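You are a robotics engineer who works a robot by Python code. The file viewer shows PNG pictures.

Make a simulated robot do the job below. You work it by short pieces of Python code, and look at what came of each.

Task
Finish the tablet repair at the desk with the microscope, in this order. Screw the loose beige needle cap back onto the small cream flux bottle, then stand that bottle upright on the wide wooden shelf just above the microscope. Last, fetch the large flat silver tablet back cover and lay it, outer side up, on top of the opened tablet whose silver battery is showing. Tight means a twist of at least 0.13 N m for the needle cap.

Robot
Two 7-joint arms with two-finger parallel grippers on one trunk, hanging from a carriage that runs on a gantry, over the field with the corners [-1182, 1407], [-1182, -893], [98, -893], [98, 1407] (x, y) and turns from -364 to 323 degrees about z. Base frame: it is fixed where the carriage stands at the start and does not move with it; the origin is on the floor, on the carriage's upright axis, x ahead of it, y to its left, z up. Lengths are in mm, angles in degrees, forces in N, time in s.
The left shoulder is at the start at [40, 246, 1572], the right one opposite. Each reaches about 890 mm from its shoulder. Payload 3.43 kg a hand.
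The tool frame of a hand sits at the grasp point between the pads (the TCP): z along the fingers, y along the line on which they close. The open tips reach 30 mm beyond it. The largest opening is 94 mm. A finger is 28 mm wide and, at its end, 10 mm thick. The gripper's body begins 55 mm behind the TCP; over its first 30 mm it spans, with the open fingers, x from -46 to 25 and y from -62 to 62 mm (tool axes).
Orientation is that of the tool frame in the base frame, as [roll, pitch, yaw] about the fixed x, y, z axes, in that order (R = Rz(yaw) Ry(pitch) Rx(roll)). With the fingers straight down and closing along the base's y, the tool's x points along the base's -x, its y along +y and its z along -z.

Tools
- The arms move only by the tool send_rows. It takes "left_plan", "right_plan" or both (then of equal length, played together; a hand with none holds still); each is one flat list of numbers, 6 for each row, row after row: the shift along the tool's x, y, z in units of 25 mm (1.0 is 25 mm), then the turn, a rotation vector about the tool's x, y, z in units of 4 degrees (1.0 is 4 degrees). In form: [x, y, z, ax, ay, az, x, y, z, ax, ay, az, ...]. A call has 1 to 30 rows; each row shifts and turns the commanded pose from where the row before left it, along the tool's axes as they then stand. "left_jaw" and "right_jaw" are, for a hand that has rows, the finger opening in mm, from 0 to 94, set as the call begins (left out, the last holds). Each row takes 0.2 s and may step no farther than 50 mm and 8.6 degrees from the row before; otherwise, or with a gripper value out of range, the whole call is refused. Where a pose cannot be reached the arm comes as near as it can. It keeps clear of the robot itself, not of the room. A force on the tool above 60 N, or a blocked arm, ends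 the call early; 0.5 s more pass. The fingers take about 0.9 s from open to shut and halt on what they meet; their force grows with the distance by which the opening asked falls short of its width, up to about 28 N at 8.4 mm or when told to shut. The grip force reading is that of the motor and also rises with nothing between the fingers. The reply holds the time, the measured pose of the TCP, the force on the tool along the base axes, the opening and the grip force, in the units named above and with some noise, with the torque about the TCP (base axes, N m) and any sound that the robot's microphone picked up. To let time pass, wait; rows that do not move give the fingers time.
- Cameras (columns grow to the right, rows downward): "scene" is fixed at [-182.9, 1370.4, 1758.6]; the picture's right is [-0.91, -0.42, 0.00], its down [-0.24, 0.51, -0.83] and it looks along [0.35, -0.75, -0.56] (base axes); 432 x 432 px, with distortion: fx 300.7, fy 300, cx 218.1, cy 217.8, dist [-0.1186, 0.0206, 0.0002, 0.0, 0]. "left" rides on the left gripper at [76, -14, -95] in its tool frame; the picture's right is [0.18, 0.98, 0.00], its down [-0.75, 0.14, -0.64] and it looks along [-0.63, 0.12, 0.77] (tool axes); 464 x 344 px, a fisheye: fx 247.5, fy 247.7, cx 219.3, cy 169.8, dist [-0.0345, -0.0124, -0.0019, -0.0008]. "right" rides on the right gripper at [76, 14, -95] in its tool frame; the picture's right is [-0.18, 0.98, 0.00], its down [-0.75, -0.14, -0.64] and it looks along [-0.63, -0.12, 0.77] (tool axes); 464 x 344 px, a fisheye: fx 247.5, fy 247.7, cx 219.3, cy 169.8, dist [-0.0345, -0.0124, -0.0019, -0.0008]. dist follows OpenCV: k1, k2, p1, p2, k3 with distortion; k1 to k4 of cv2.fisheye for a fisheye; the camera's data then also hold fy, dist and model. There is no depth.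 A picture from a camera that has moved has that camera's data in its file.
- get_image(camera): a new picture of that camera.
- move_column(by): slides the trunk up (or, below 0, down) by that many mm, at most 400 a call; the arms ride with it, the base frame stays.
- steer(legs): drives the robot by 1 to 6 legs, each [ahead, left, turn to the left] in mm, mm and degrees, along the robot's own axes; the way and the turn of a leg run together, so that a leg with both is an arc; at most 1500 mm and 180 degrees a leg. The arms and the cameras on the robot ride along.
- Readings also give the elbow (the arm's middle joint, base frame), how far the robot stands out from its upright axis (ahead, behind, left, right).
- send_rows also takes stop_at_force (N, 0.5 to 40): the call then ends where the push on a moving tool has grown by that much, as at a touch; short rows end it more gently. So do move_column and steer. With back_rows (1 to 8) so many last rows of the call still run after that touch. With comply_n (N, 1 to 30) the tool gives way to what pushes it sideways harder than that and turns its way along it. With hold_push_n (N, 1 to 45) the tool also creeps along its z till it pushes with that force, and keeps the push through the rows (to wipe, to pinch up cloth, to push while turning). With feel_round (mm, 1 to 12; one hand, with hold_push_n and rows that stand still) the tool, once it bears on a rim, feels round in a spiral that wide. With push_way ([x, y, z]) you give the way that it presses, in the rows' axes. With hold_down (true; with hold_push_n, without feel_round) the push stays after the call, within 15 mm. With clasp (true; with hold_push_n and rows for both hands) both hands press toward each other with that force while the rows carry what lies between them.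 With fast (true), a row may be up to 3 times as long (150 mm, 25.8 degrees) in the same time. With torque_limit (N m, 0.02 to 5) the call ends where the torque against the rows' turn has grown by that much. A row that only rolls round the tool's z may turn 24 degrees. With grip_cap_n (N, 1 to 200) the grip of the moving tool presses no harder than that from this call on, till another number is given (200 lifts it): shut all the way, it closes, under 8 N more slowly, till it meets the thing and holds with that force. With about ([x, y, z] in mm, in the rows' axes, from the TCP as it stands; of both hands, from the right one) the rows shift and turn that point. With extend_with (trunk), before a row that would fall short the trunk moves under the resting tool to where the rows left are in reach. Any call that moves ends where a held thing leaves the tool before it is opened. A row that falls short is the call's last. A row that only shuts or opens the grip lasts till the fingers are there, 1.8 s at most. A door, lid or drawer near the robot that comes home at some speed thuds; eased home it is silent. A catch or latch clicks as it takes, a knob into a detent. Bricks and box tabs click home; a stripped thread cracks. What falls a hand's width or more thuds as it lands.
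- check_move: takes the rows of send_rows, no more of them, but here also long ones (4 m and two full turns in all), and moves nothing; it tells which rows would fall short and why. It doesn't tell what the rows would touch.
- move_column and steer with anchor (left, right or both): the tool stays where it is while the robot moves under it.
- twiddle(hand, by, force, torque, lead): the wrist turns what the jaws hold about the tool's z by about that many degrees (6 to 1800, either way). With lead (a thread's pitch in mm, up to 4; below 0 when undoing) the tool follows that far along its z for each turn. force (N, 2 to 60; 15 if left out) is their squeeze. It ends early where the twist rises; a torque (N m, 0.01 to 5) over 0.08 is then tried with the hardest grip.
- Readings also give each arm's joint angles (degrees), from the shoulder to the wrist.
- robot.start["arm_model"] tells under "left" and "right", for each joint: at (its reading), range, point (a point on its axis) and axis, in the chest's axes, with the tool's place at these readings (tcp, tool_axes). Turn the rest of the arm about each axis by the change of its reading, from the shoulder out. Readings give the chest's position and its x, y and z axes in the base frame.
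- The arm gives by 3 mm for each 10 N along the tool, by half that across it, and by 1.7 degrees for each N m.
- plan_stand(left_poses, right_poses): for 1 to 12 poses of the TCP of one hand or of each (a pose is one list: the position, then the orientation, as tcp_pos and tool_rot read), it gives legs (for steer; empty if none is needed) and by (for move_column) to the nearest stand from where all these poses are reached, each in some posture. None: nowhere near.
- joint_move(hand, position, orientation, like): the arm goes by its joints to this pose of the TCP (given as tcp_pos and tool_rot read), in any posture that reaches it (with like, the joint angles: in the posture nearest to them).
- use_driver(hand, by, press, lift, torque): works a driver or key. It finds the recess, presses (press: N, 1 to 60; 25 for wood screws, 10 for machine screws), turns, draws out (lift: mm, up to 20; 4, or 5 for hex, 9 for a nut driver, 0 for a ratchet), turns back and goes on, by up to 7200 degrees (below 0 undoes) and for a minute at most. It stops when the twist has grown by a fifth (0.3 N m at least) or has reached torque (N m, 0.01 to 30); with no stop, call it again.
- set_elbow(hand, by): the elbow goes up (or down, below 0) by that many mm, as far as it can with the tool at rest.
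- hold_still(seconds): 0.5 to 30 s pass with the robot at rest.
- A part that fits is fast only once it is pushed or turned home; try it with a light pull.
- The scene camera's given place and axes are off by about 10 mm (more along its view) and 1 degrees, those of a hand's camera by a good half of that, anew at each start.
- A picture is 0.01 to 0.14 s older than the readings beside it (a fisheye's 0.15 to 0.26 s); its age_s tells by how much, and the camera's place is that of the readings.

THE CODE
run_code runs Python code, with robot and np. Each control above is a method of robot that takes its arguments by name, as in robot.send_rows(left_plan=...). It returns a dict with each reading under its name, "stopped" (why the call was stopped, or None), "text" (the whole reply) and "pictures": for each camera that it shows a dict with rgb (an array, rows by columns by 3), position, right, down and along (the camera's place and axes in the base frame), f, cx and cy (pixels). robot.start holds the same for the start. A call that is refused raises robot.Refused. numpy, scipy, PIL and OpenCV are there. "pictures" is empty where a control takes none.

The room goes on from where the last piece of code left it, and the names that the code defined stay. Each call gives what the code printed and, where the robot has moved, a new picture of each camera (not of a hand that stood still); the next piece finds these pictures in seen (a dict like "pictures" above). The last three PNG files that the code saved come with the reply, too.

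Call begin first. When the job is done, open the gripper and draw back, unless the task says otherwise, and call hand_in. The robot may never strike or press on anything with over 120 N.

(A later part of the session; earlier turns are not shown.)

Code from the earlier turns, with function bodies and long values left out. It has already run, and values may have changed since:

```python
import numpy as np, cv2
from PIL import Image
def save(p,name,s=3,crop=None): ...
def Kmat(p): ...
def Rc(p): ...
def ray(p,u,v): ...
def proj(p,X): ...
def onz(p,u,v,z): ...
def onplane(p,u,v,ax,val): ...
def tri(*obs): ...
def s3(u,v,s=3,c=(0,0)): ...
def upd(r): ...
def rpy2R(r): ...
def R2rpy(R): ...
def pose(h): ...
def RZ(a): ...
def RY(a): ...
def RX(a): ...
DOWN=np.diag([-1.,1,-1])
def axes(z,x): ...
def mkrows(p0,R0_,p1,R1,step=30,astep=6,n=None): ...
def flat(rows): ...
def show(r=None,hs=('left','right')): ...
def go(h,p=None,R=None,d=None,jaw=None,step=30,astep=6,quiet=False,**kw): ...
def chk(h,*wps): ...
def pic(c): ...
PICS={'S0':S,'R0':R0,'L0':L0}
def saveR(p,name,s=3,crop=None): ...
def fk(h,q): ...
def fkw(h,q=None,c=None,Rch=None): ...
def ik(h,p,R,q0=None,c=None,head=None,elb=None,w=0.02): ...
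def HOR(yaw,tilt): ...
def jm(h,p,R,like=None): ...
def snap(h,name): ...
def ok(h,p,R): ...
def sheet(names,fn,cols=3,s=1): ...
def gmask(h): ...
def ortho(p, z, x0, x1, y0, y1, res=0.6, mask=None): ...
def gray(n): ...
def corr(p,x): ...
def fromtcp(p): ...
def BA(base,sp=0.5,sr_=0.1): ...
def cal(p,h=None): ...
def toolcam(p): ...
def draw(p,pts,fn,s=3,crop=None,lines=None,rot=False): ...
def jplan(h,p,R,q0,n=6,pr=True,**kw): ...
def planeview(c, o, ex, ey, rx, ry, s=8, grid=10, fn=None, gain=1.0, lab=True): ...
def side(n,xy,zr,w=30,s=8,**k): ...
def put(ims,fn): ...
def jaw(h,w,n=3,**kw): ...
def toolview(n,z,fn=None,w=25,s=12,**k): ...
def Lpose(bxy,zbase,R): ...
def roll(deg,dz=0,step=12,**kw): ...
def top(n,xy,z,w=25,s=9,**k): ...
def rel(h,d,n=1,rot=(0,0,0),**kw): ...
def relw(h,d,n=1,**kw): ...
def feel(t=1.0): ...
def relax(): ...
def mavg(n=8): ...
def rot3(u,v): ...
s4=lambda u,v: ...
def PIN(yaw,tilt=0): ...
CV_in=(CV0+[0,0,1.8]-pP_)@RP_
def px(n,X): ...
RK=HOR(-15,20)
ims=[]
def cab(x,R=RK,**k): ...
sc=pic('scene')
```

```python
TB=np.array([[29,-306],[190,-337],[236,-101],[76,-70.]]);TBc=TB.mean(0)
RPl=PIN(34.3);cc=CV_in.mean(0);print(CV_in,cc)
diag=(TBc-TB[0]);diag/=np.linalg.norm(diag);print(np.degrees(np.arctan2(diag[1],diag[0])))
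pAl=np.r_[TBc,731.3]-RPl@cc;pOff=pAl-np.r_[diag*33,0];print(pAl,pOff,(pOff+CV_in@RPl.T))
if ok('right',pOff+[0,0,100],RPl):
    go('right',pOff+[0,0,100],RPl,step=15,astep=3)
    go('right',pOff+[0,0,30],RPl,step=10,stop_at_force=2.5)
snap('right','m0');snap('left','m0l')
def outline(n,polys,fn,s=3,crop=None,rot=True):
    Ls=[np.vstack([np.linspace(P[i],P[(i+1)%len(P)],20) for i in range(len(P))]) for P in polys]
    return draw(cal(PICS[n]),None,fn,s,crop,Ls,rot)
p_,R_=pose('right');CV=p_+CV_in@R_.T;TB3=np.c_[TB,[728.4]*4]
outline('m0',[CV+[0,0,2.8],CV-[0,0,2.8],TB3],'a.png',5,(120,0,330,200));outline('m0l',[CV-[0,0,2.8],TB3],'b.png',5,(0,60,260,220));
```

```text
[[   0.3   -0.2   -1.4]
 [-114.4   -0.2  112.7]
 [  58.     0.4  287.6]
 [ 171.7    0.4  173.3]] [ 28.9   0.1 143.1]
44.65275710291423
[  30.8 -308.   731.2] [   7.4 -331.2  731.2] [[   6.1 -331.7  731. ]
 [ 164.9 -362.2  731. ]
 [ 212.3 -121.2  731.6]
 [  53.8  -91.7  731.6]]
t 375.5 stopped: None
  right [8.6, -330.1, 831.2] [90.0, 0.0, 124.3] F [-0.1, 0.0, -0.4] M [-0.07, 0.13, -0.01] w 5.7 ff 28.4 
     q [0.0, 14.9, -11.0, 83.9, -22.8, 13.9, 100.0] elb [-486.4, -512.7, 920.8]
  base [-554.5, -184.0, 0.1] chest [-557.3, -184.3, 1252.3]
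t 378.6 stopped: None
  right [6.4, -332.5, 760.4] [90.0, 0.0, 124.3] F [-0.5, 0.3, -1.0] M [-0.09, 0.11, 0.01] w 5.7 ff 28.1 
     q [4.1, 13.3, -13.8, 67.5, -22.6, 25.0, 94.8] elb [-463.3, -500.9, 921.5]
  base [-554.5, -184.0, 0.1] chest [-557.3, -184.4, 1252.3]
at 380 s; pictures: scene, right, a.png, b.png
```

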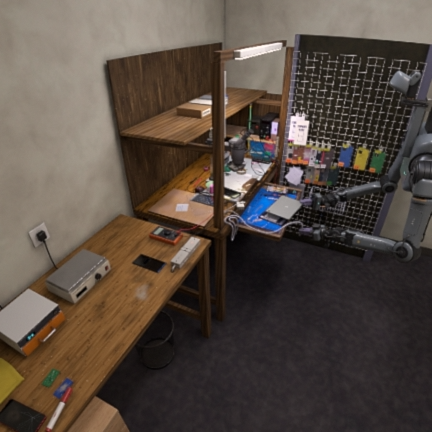

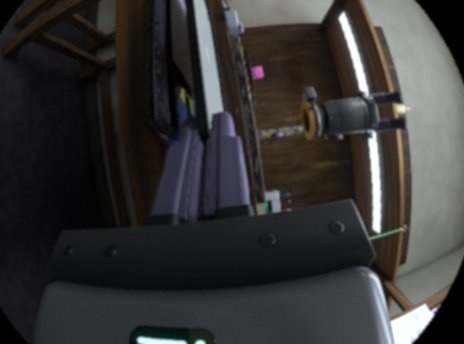

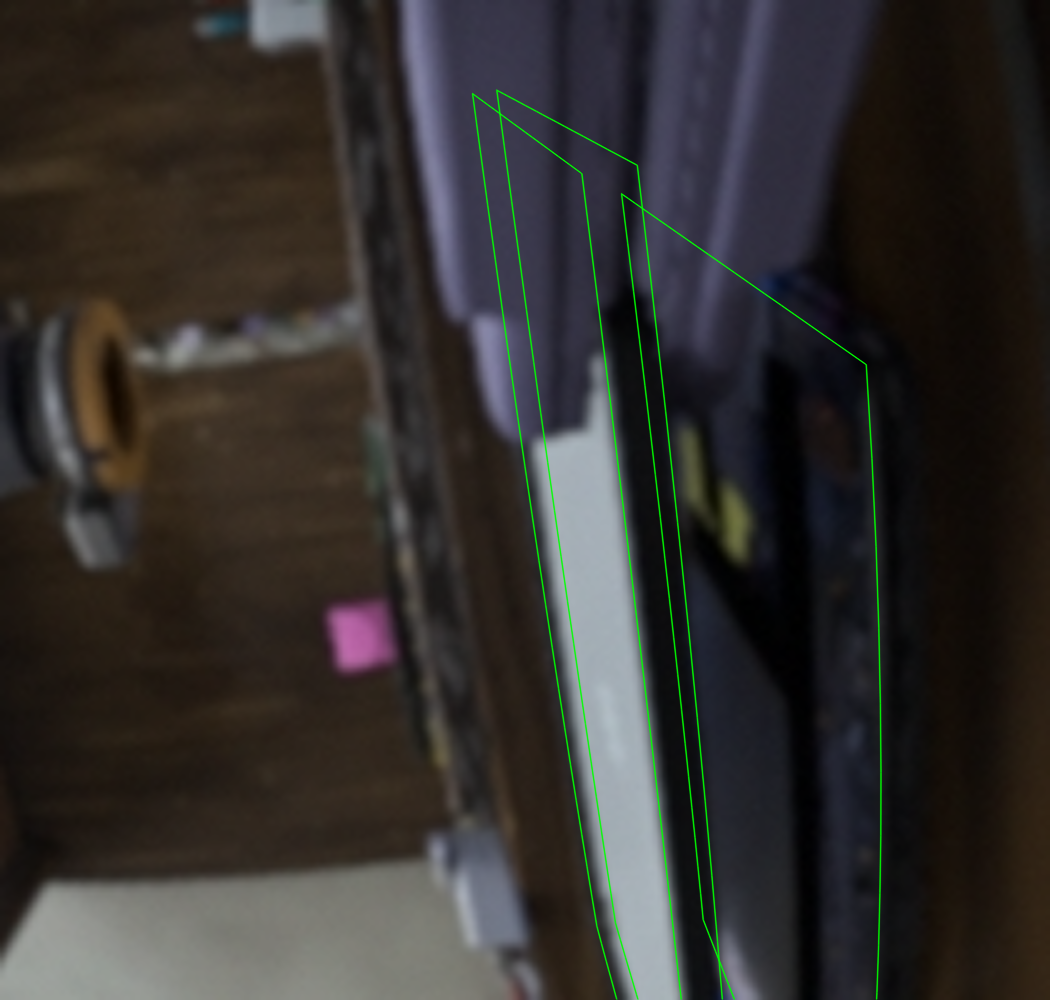

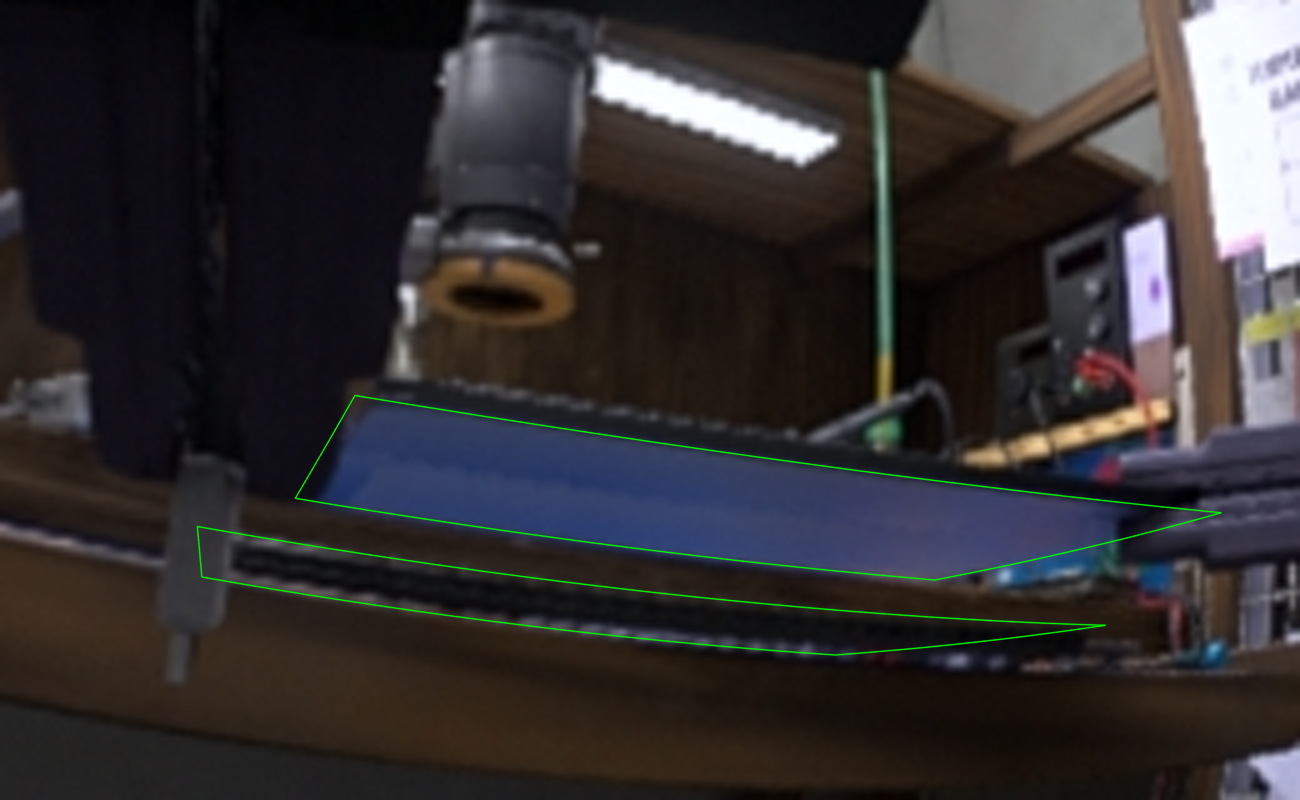

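```python
go('right',pOff+[0,0,9],RPl,step=4,stop_at_force=2.5)
ax=np.cross([0,0,1.],np.r_[diag,0])
for i in range(14):
    r=upd(robot.send_rows(right_plan=[0,-0.8/25,0,0,0,0]+[0.]*6*3));r2=upd(robot.hold_still(seconds=0.5))
    m=(np.array(r['right_moment'])+r2['right_moment'])/2@ax;f=(r['right_contact_force'][2]+r2['right_contact_force'][2])/2
    print(r2['right_tcp_pos'],round(m,3),round(f,2))
    if m<0.02 or f>1.2: break
mavg(4)
snap('right','m1');snap('left','m1l')
p_,R_=pose('right');CV=p_+CV_in@R_.T
save(np.rot90(PICS['m1']['rgb'][0:220,120:300]),'a.png',6);save(PICS['m1l']['rgb'][60:220,0:260][::-1,::-1],'b.png',5)
```

```text
t 381.2 stopped: None
  right [6.8, -329.5, 738.9] [90.0, 0.0, 124.3] F [0.4, 0.2, -0.5] M [-0.07, 0.01, -0.03] w 5.7 ff 28.1 
     q [6.1, 12.5, -15.0, 61.5, -22.5, 28.6, 93.2] elb [-454.5, -496.3, 924.4]
  base [-554.5, -184.0, 0.1] chest [-557.4, -184.3, 1252.3]
[7.6, -329.3, 738.3] 0.12 -0.9
[7.2, -329.5, 737.1] 0.134 -1.65
[7.7, -330.1, 738.2] 0.109 -0.3
[8.1, -329.7, 736.0] 0.124 -0.55
[8.1, -329.7, 735.9] 0.103 -1.25
[7.4, -330.2, 735.2] 0.092 -0.55
[7.8, -330.0, 734.3] 0.092 -1.3
[7.8, -329.9, 734.0] 0.124 -0.4
[7.3, -329.4, 733.5] 0.124 -0.65
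[7.2, -329.4, 733.3] 0.046 -0.5
[6.7, -330.1, 731.8] -0.046 0.7
R [0.022, -0.05, -0.002, 0.05, -0.225, 1.1] 
L [0.01, 0.015, -0.025, 0.15, -0.05, -0.425]
at 400 s; pictures: scene, right, a.png, b.png
```

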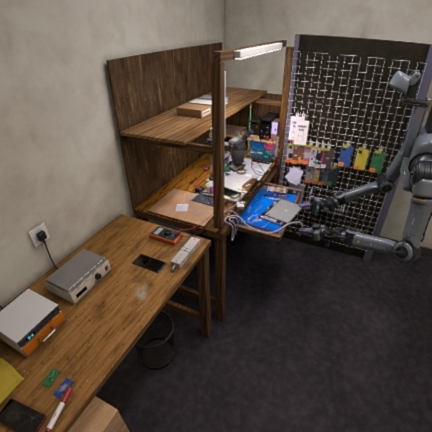

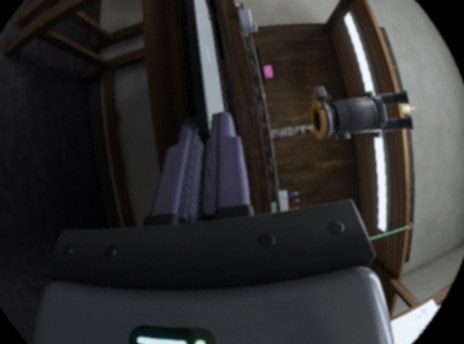

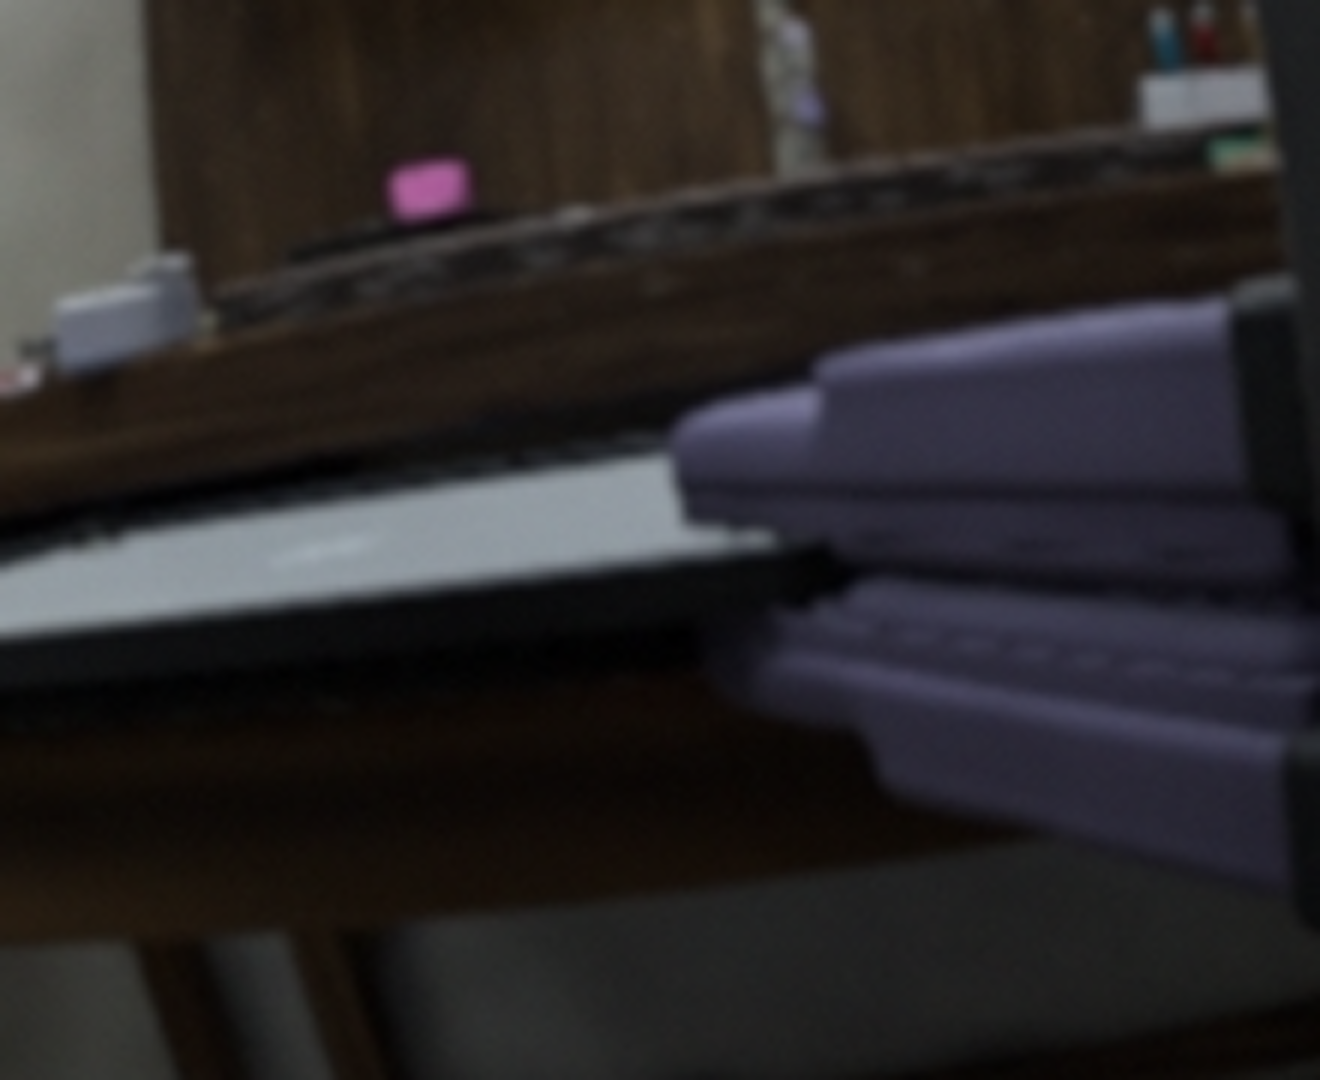

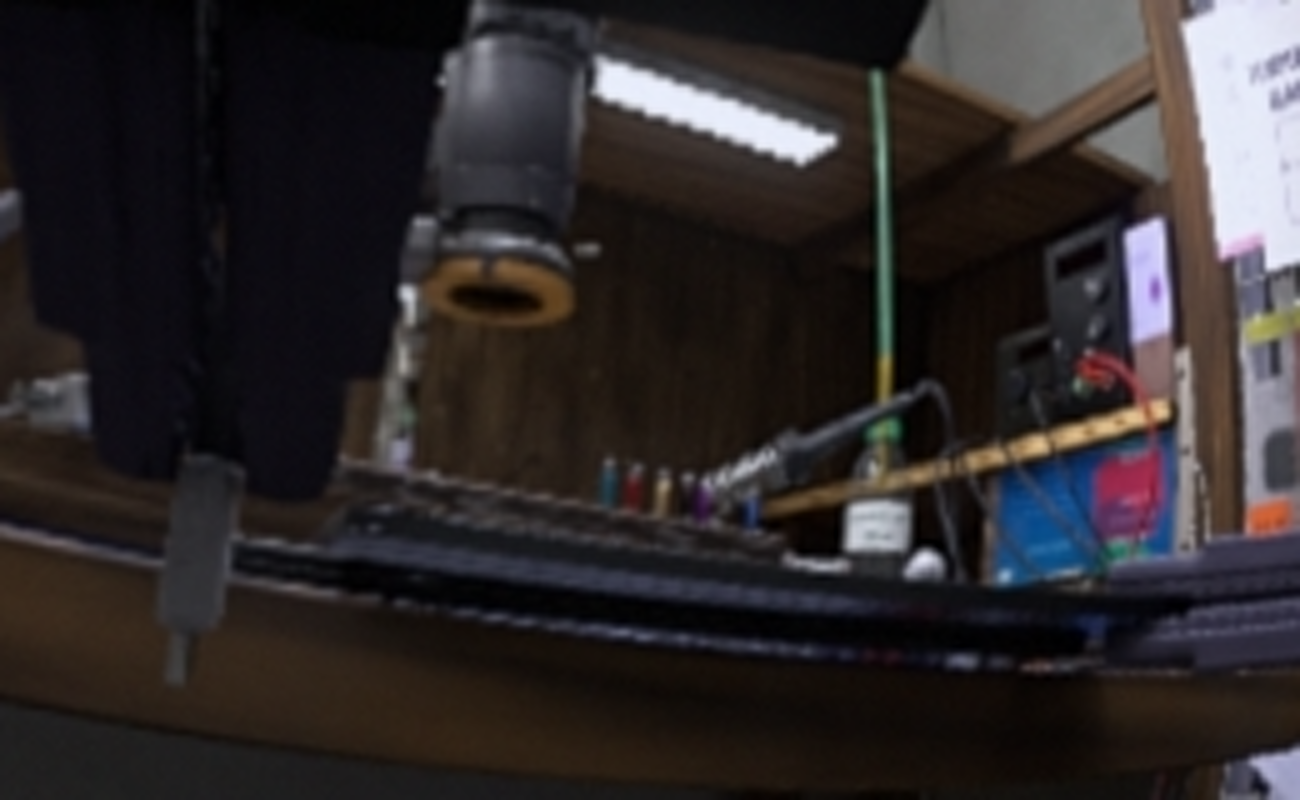

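```python
rel('right',[0,0.4,0])
pRel,RRel=pose('right');CVr=pRel+CV_in@RRel.T;print(CVr)
jaw('right',22,4);feel(0.5)
rel('right',[0,0,-45],9,stop_at_force=2.5)
go('right',d=[-10,-10,110],step=20,quiet=True)
p=[40,-300,850];R=RZ(35)@RY(-15)@DOWN
if ok('right',p,R): go('right',p,R,jaw=94,step=20)
snap('right','n0')
def tabview(n,z=735,fn='a.png',g=1.3):
    im=planeview(cal(PICS[n]),[0,0,z],[0,-1,0],[1,0,0],(20,400),(-20,270),3.5,20,gain=g)
    P=np.array([[(-y-20)*3.5,(270-x)*3.5] for x,y in TB]);cv2.polylines(im,[P.round().astype(np.int32)],True,(255,0,0),1,cv2.LINE_AA)
    Image.fromarray(im).save(fn)
tabview('n0')
```

```text
t 399.9 stopped: None
  right [6.7, -330.1, 731.7] [89.9, 0.0, 124.3] F [0.5, 0.2, 0.0] M [0.0, -0.01, 0.02] w 5.6 ff 27.8 
     q [7.2, 12.2, -15.6, 58.5, -22.6, 30.7, 92.6] elb [-445.2, -498.9, 925.1]
  base [-554.5, -184.0, 0.1] chest [-557.3, -184.4, 1252.3]
[[   5.4 -330.7  731.5]
 [ 164.3 -361.1  731.7]
 [ 211.6 -120.1  732.6]
 [  53.1  -90.6  732.4]]
t 401.3 stopped: None
  right [6.7, -330.1, 731.7] [89.9, 0.0, 124.3] F [-0.2, -0.6, 0.7] M [0.01, 0.0, 0.01] w 21.6 ff 0.1 
     q [7.2, 12.2, -15.6, 58.5, -22.6, 30.7, 92.6] elb [-445.2, -498.9, 925.1]
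  base [-554.5, -184.0, 0.1] chest [-557.3, -184.4, 1252.3]
R F [0.2, 0.4, 0.9] M [0.02, 0.0, 0.03] | L F [1.2, 0.0, 1.1] M [-0.01, 0.02, 0.01] z [6.7, -330.1, 731.7] [-59.6, -45.1, 743.8]
t 404.0 stopped: None
  right [-28.6, -355.9, 733.1] [89.9, 0.0, 124.3] F [0.3, -0.6, -0.6] M [-0.02, 0.02, -0.01] w 21.6 ff 0.1 
     q [0.4, 15.2, -12.9, 66.0, -23.6, 30.7, 93.4] elb [-484.1, -513.5, 922.4]
  base [-554.5, -184.0, 0.1] chest [-557.4, -184.5, 1252.3]
t 410.0 stopped: None
  right [39.3, -301.1, 850.2] [179.8, 15.0, -145.1] F [-0.4, 0.0, -0.2] M [0.01, 0.02, 0.01] w 93.5 ff 0.0 
     q [57.2, 20.9, -57.4, 68.4, -77.5, -35.2, 84.8] elb [-232.2, -527.7, 1089.0]
  base [-554.5, -184.0, 0.1] chest [-556.7, -184.1, 1250.7]
at 410 s; pictures: scene, right, a.png
```

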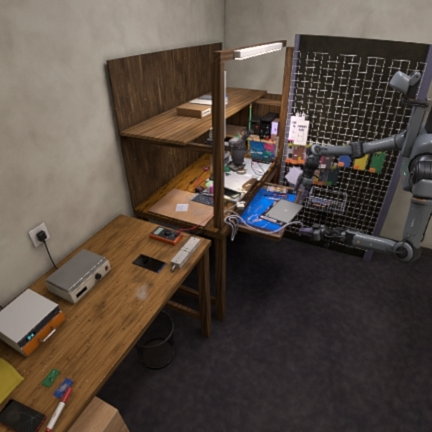

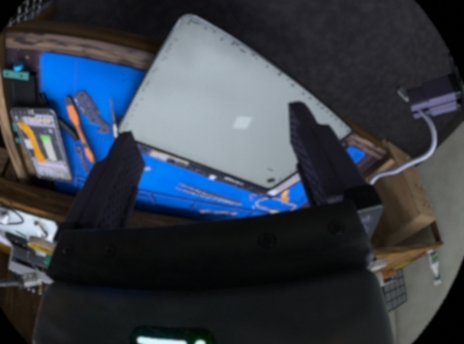

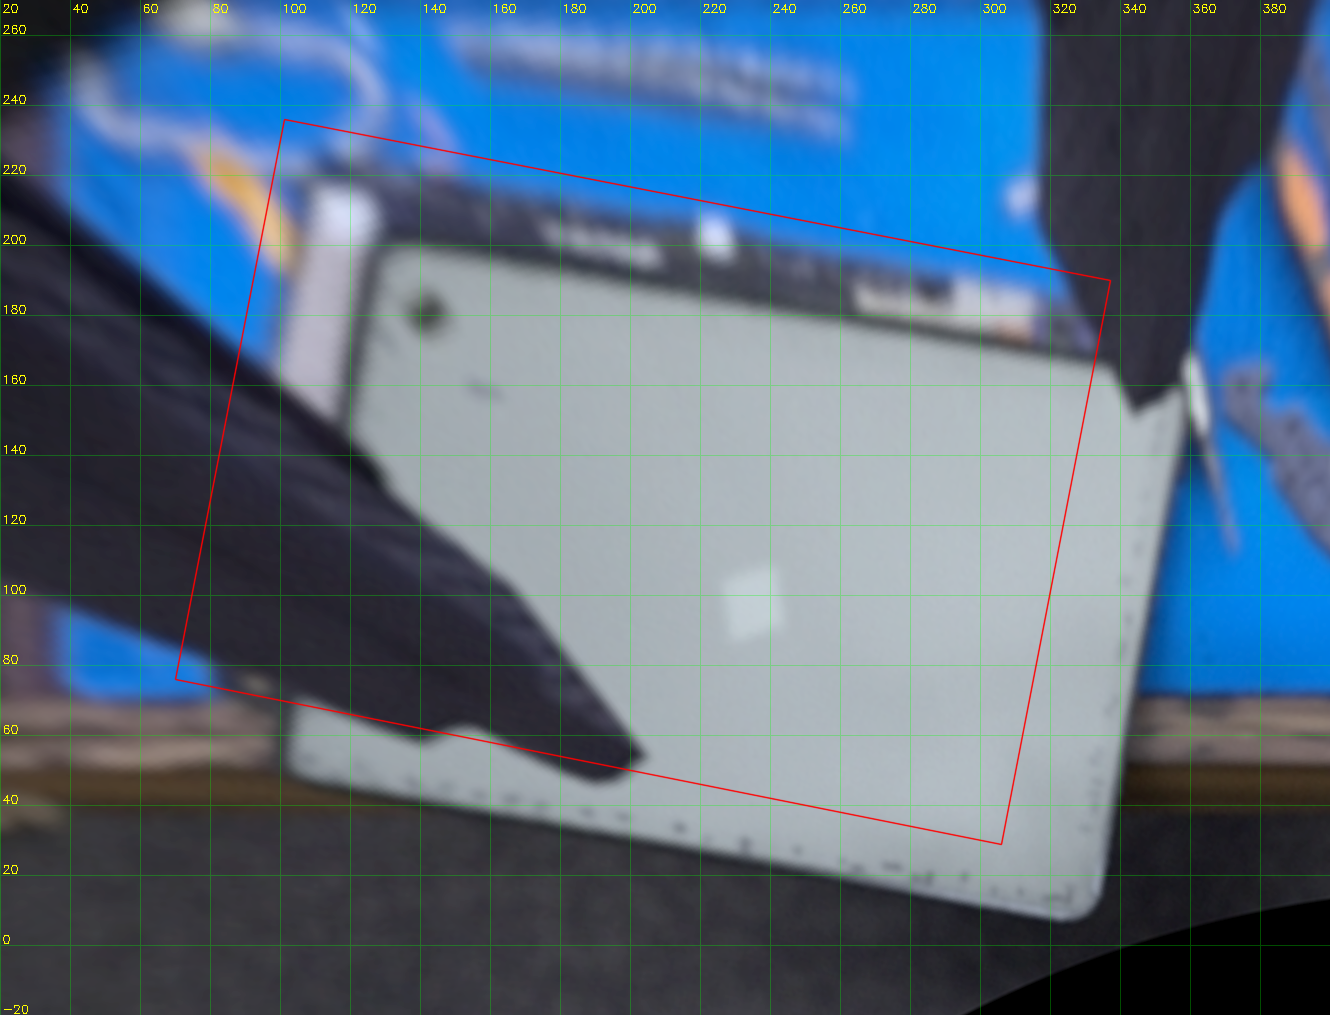

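```python
p=[45,-225,900];R=RZ(0)@RY(-12)@DOWN
if ok('right',p,R): go('right',p,R,step=20)
snap('right','n1');tabview('n1',734.5,'a.png');tabview('n1',728.4,'b.png')
```

```text
t 412.1 stopped: None
  right [44.4, -225.9, 898.7] [-179.6, 12.0, -179.8] F [0.3, 0.1, 0.2] M [0.0, -0.03, -0.03] w 93.5 ff 0.0 
     q [74.6, 7.7, -78.2, 59.6, -82.1, -27.2, 137.1] elb [-186.7, -448.5, 1166.4]
  base [-554.5, -184.0, 0.1] chest [-555.1, -185.6, 1250.0]
at 413 s; pictures: scene, right, a.png, b.png
```

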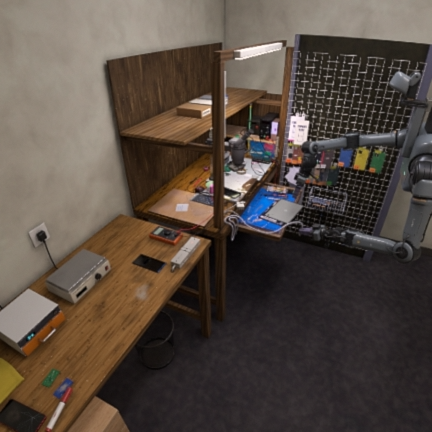

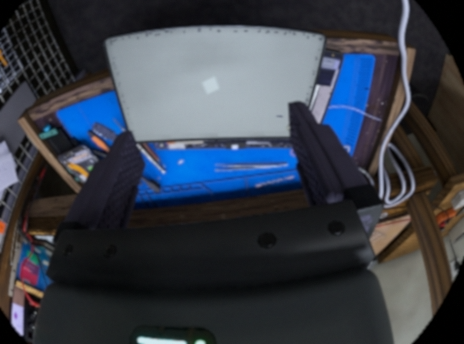

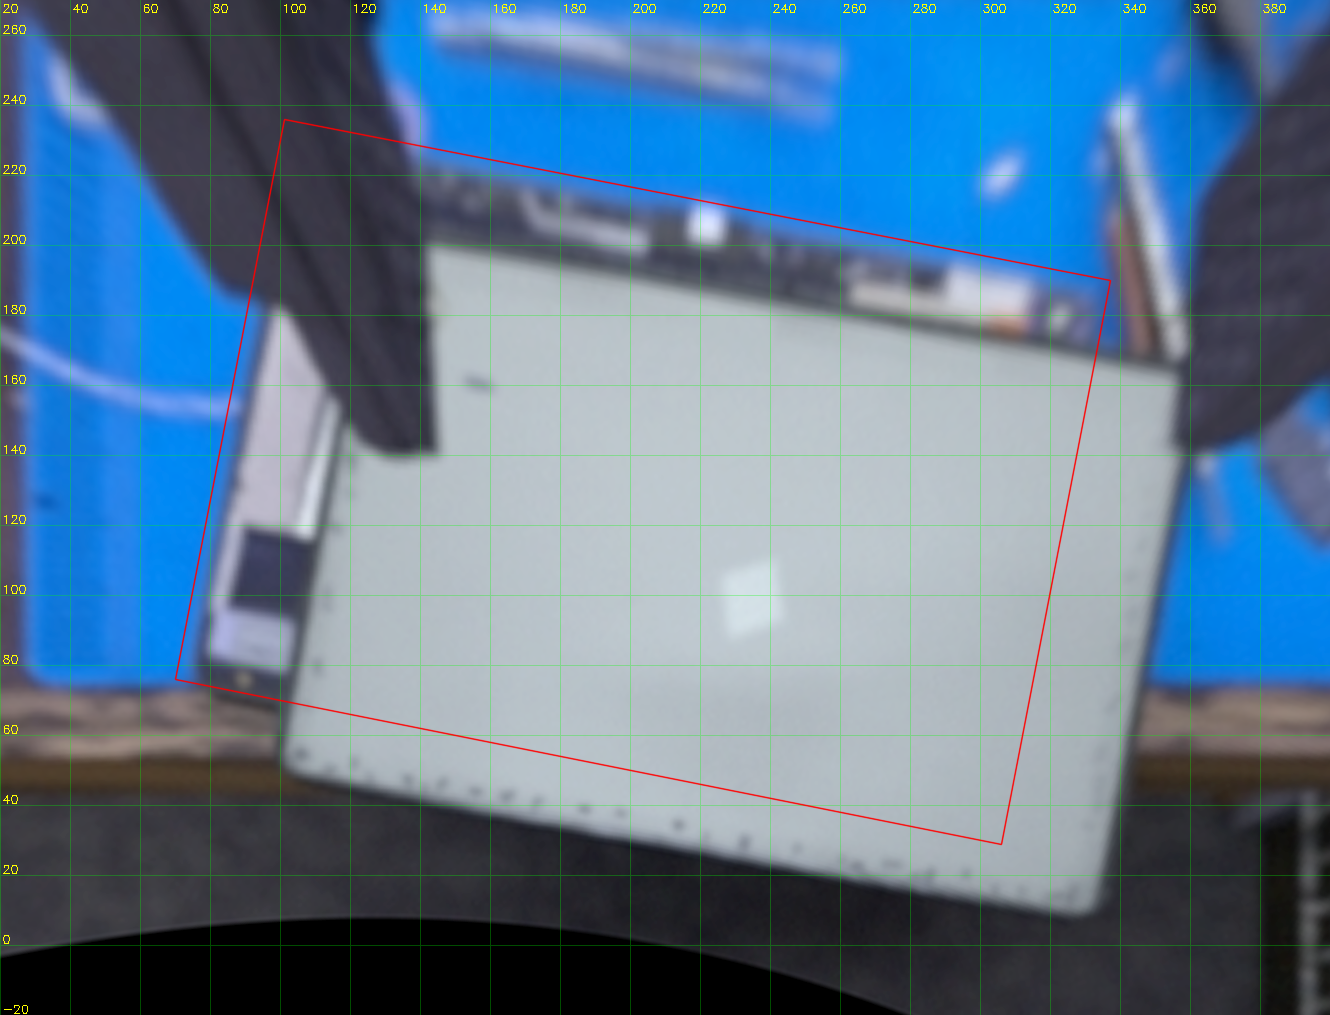

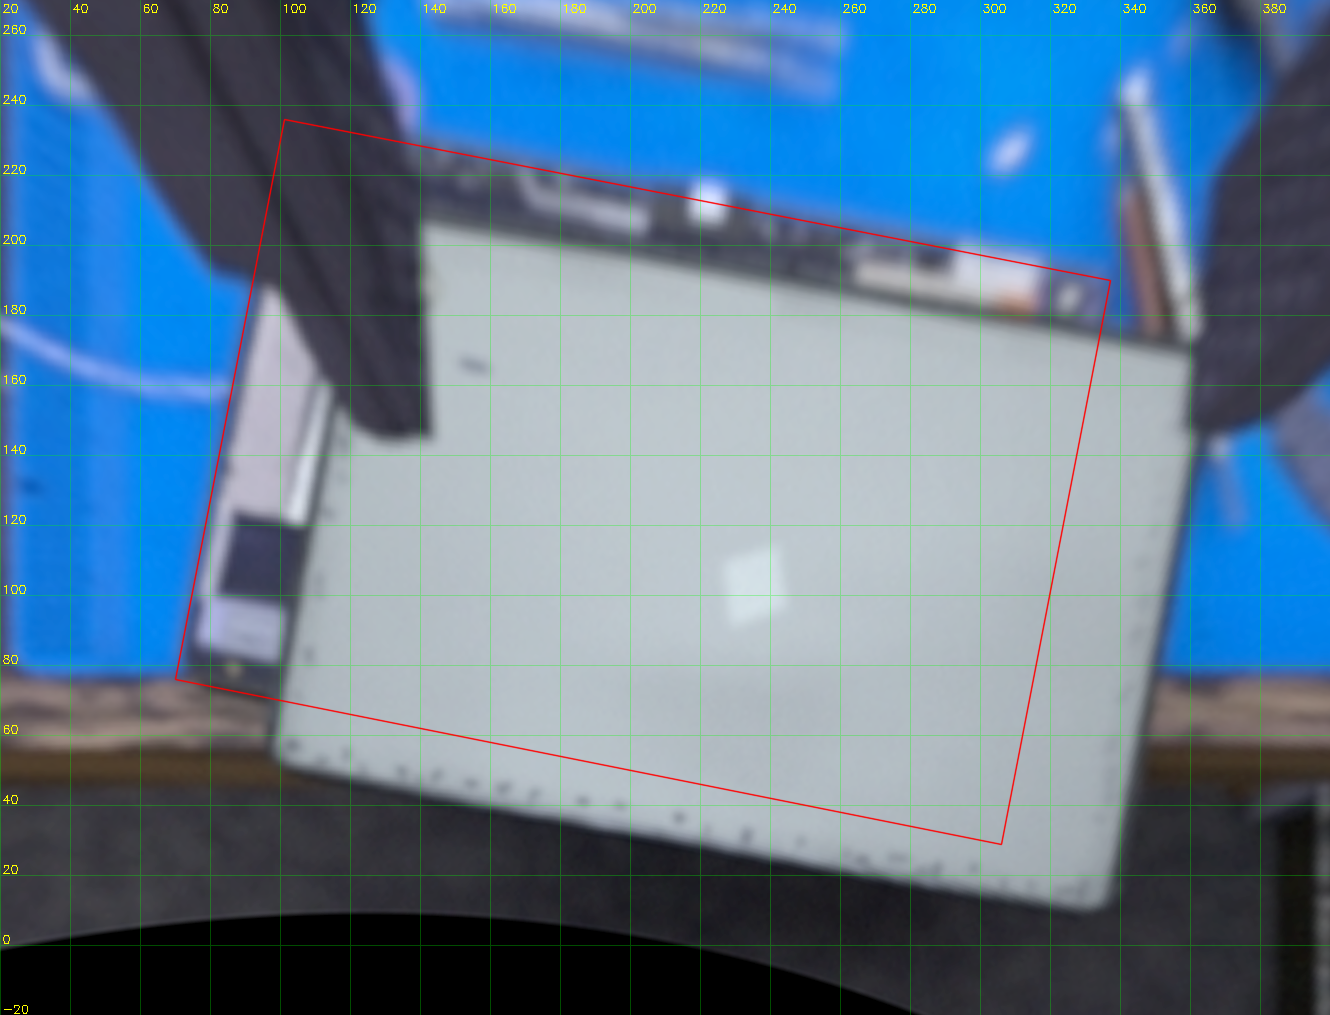

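```python
RU=PIN(46.5);du=RU[:,2];pc=np.array([10.2,-332.9,738.5])
p0=pc-du*(30+25)
chk('right',([-20,-330,860],RZ(35)@RY(-50)@DOWN),(p0+[0,0,90],RU),(p0,RU),(p0+du*62,RU))
go('right',[-20,-330,860],RZ(35)@RY(-50)@DOWN,step=20,jaw=20)
if ok('right',p0+[0,0,90],RU): go('right',p0+[0,0,90],RU,step=20)
```

```text
every row is in reach
t 414.9 stopped: None
  right [-19.7, -329.0, 860.5] [179.6, 50.4, -145.4] F [-0.6, 0.1, -1.2] M [-0.01, 0.0, 0.02] w 19.7 ff 0.1 
     q [58.3, 53.5, -92.0, 107.6, -11.5, -26.7, 77.8] elb [-323.5, -685.3, 1132.4]
  base [-554.5, -184.0, 0.1] chest [-555.5, -185.1, 1250.2]
t 418.7 stopped: None
  right [-27.0, -372.3, 829.6] [90.4, 0.0, 136.5] F [0.9, 0.4, 0.2] M [0.02, 0.0, 0.0] w 19.7 ff 0.0 
     q [24.5, 49.0, -71.7, 83.6, 24.7, 26.7, 142.9] elb [-404.0, -670.3, 1031.8]
  base [-554.5, -184.0, 0.1] chest [-557.2, -185.8, 1252.0]
at 419 s; pictures: scene, right
```

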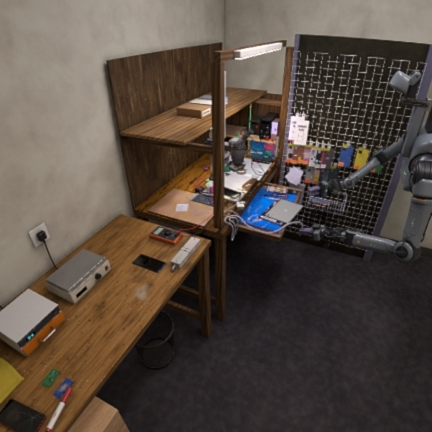

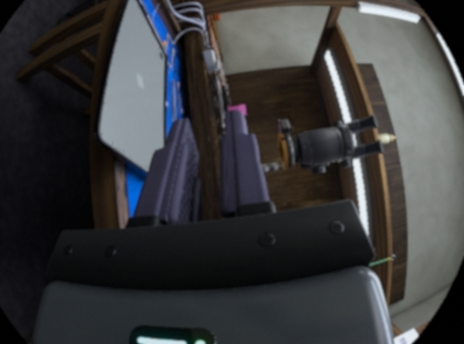

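```python
r=upd(robot.set_elbow(hand='right',by=-110));show(r,('right',))
go('right',p0,RU,jaw=1,step=12,stop_at_force=3,grip_cap_n=5)
go('right',p0,RU)
snap('right','u0')
r=go('right',pc-du*30+du*20,RU,step=2,stop_at_force=3)
snap('right','u1')
save(np.hstack([np.rot90(PICS[n]['rgb'][0:200,140:290]) for n in('u0','u1')]),'a.png',4)
```

```text
t 420.9 stopped: None
  right [-27.6, -372.7, 829.1] [90.4, 0.1, 136.5] F [-0.3, 0.2, 1.1] M [-0.03, 0.0, -0.02] w 19.7 ff 0.1 
     q [0.1, 18.4, -0.2, 80.5, -47.0, 19.4, 95.7] elb [-486.4, -539.2, 930.1]
  base [-554.5, -184.0, 0.1] chest [-555.6, -187.0, 1251.2]
t 424.9 stopped: None
  right [-28.7, -372.9, 739.3] [90.3, 0.2, 136.6] F [-0.1, 0.5, 0.1] M [-0.02, 0.03, 0.02] w 0.0 ff 7.2 
     q [8.3, 18.5, -9.1, 55.9, -46.4, 33.3, 84.4] elb [-439.2, -535.3, 937.4]
  base [-554.5, -184.0, 0.1] chest [-555.6, -186.7, 1251.2]
t 425.4 stopped: None
  right [-26.6, -371.8, 738.1] [89.6, -0.1, 136.6] F [-0.5, -0.2, -0.1] M [0.0, -0.02, -0.01] w 0.0 ff 7.4 
     q [9.1, 18.4, -9.7, 54.3, -46.6, 34.7, 84.0] elb [-437.2, -534.4, 934.5]
  base [-554.5, -184.0, 0.1] chest [-555.4, -186.6, 1251.2]
t 430.6 stopped: None
  right [3.3, -341.4, 739.6] [90.1, -0.3, 136.6] F [0.9, 0.4, 0.5] M [0.02, 0.02, 0.01] w 0.0 ff 7.5 
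     q [14.8, 15.2, -12.5, 48.4, -44.7, 33.6, 83.6] elb [-402.7, -514.6, 938.7]
  base [-554.5, -184.0, 0.1] chest [-555.6, -186.7, 1251.2]
at 431 s; pictures: scene, right, a.png
```

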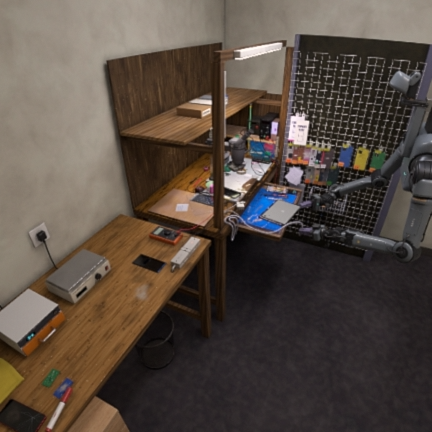

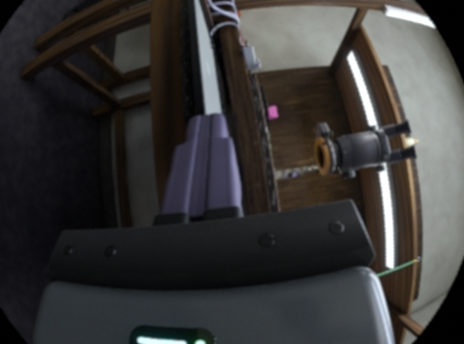

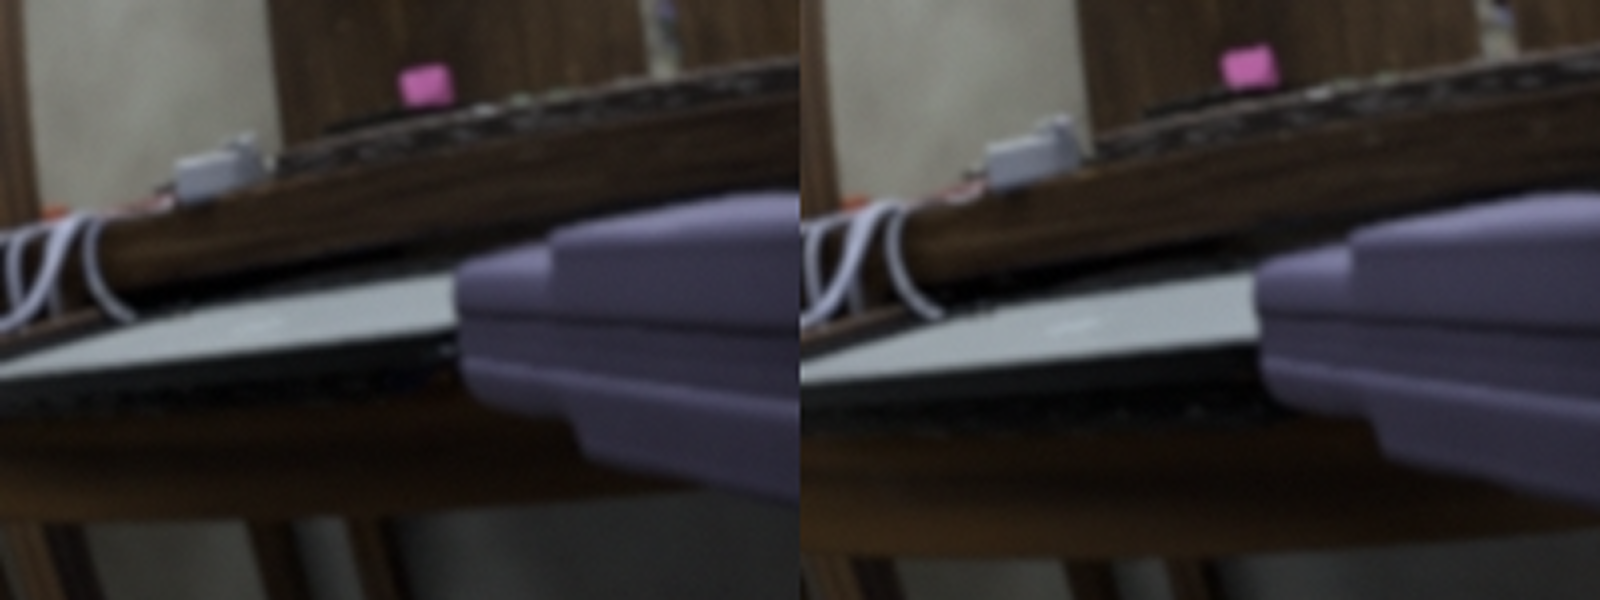

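```python
r=go('right',pc-du*30+du*36.0,RU,step=1.5,stop_at_force=2.5)
rel('right',[0,0,-30],4)
go('right',d=[0,0,110],step=20,jaw=94,quiet=True)
def over(name):
    for p,R in(([10,-290,880],RZ(15)@RY(-50)@DOWN),([60,-215,890],RY(-15)@DOWN)):
        if ok('right',p,R): go('right',p,R,step=20)
    snap('right',name);tabview(name,735,'a.png')
over('n2')
```

```text
t 433.8 stopped: None
  right [14.1, -329.0, 736.7] [90.1, -0.3, 136.6] F [0.2, 1.0, 0.5] M [0.0, 0.02, 0.02] w 0.0 ff 6.7 
     q [17.4, 13.9, -14.1, 45.0, -43.8, 34.1, 83.1] elb [-388.0, -504.0, 944.9]
  base [-554.5, -184.0, 0.1] chest [-555.7, -186.8, 1251.2]
t 435.0 stopped: None
  right [-7.0, -349.9, 736.5] [89.7, -0.1, 136.6] F [0.3, 0.3, 0.1] M [-0.01, 0.04, 0.01] w 0.0 ff 7.5 
     q [13.1, 16.1, -11.7, 49.9, -45.4, 34.3, 83.2] elb [-411.7, -516.7, 937.3]
  base [-554.5, -184.0, 0.1] chest [-555.5, -186.7, 1251.2]
t 440.0 stopped: None
  right [10.7, -289.6, 879.9] [180.0, 50.0, -165.2] F [0.0, 0.0, 1.3] M [0.03, 0.04, 0.0] w 93.6 ff 0.1 
     q [17.0, 26.0, -37.4, 106.0, -12.3, -57.1, 45.5] elb [-401.3, -564.8, 957.9]
  base [-554.5, -184.0, 0.1] chest [-555.5, -186.6, 1251.2]
t 441.9 stopped: None
  right [58.5, -214.5, 890.5] [180.0, 15.3, -179.8] F [-0.4, 0.1, -0.8] M [-0.02, 0.01, 0.01] w 93.6 ff 0.0 
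     q [34.9, -9.1, -17.6, 72.4, -28.0, -94.4, 47.3] elb [-300.2, -368.9, 996.1]
  base [-554.5, -184.0, 0.1] chest [-555.6, -186.7, 1251.2]
at 442 s; pictures: scene, right, a.png
```

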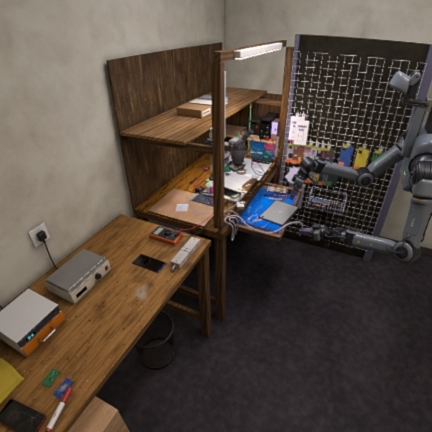

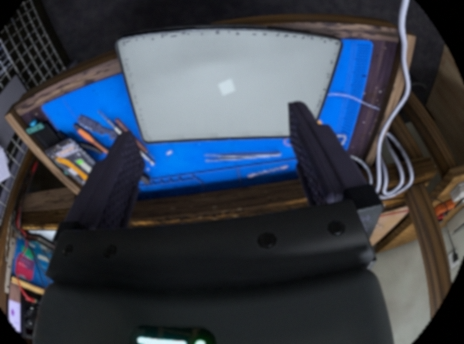

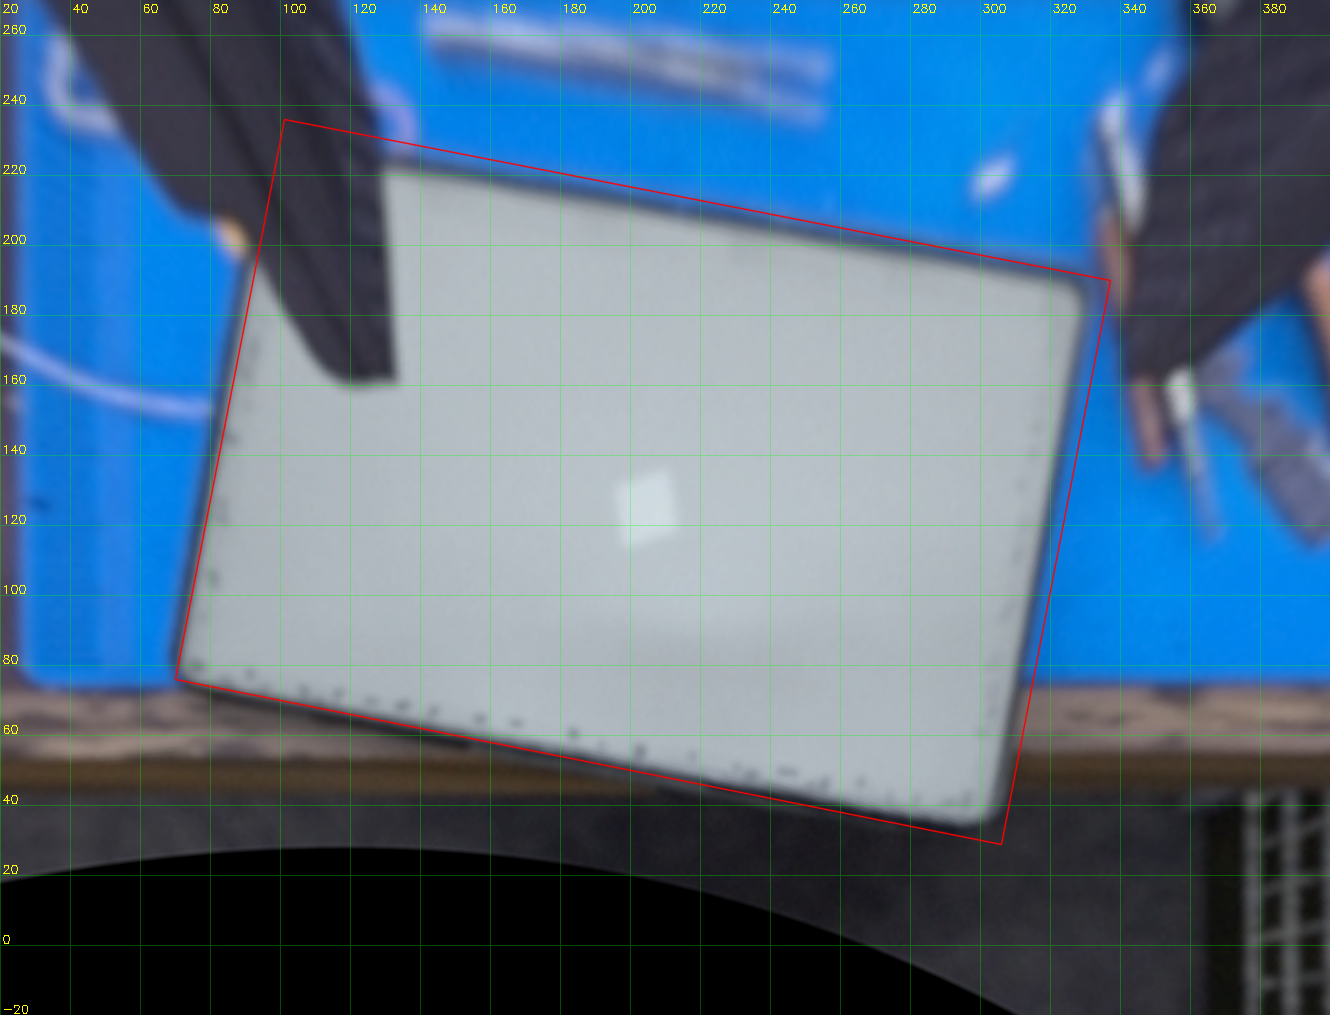

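```python
go('right',d=[0,-20,25],quiet=True)
for x in([-15,-100,765],[18,-138,750],[33,-146,712]):
    r=cab(x)
    if r['stopped']: break
snap('right','n3');tabview('n3',735,'a.png')
```

```text
t 446.2 stopped: None
  left [-36.1, -94.8, 772.5] [179.3, 70.1, 164.3] F [0.2, -0.1, -0.1] M [0.0, -0.02, -0.01] w 6.4 ff 13.6 
     q [-3.7, 14.4, -34.6, 92.6, 16.5, -14.7, 12.3] elb [-509.2, 127.8, 920.1]
  base [-554.5, -184.0, 0.1] chest [-555.5, -186.8, 1251.2]
t 448.8 stopped: None
  left [-3.4, -131.6, 758.0] [179.3, 70.1, 164.3] F [-0.4, 0.5, -0.9] M [-0.04, 0.04, -0.02] w 6.4 ff 13.4 
     q [2.5, 7.9, -36.1, 82.2, 17.2, -12.5, 11.0] elb [-475.8, 89.1, 915.2]
  base [-554.5, -184.0, 0.1] chest [-555.6, -186.7, 1251.2]
t 451.0 stopped: None
  left [12.8, -141.4, 720.3] [-179.8, 70.0, 165.4] F [0.2, 0.0, 0.3] M [0.0, 0.03, 0.0] w 6.4 ff 13.5 
     q [6.5, 3.9, -35.9, 69.8, 16.8, -5.9, 12.4] elb [-454.2, 65.1, 919.7]
  base [-554.5, -184.0, 0.1] chest [-555.5, -186.8, 1251.2]
at 452 s; pictures: scene, right, left, a.png
```

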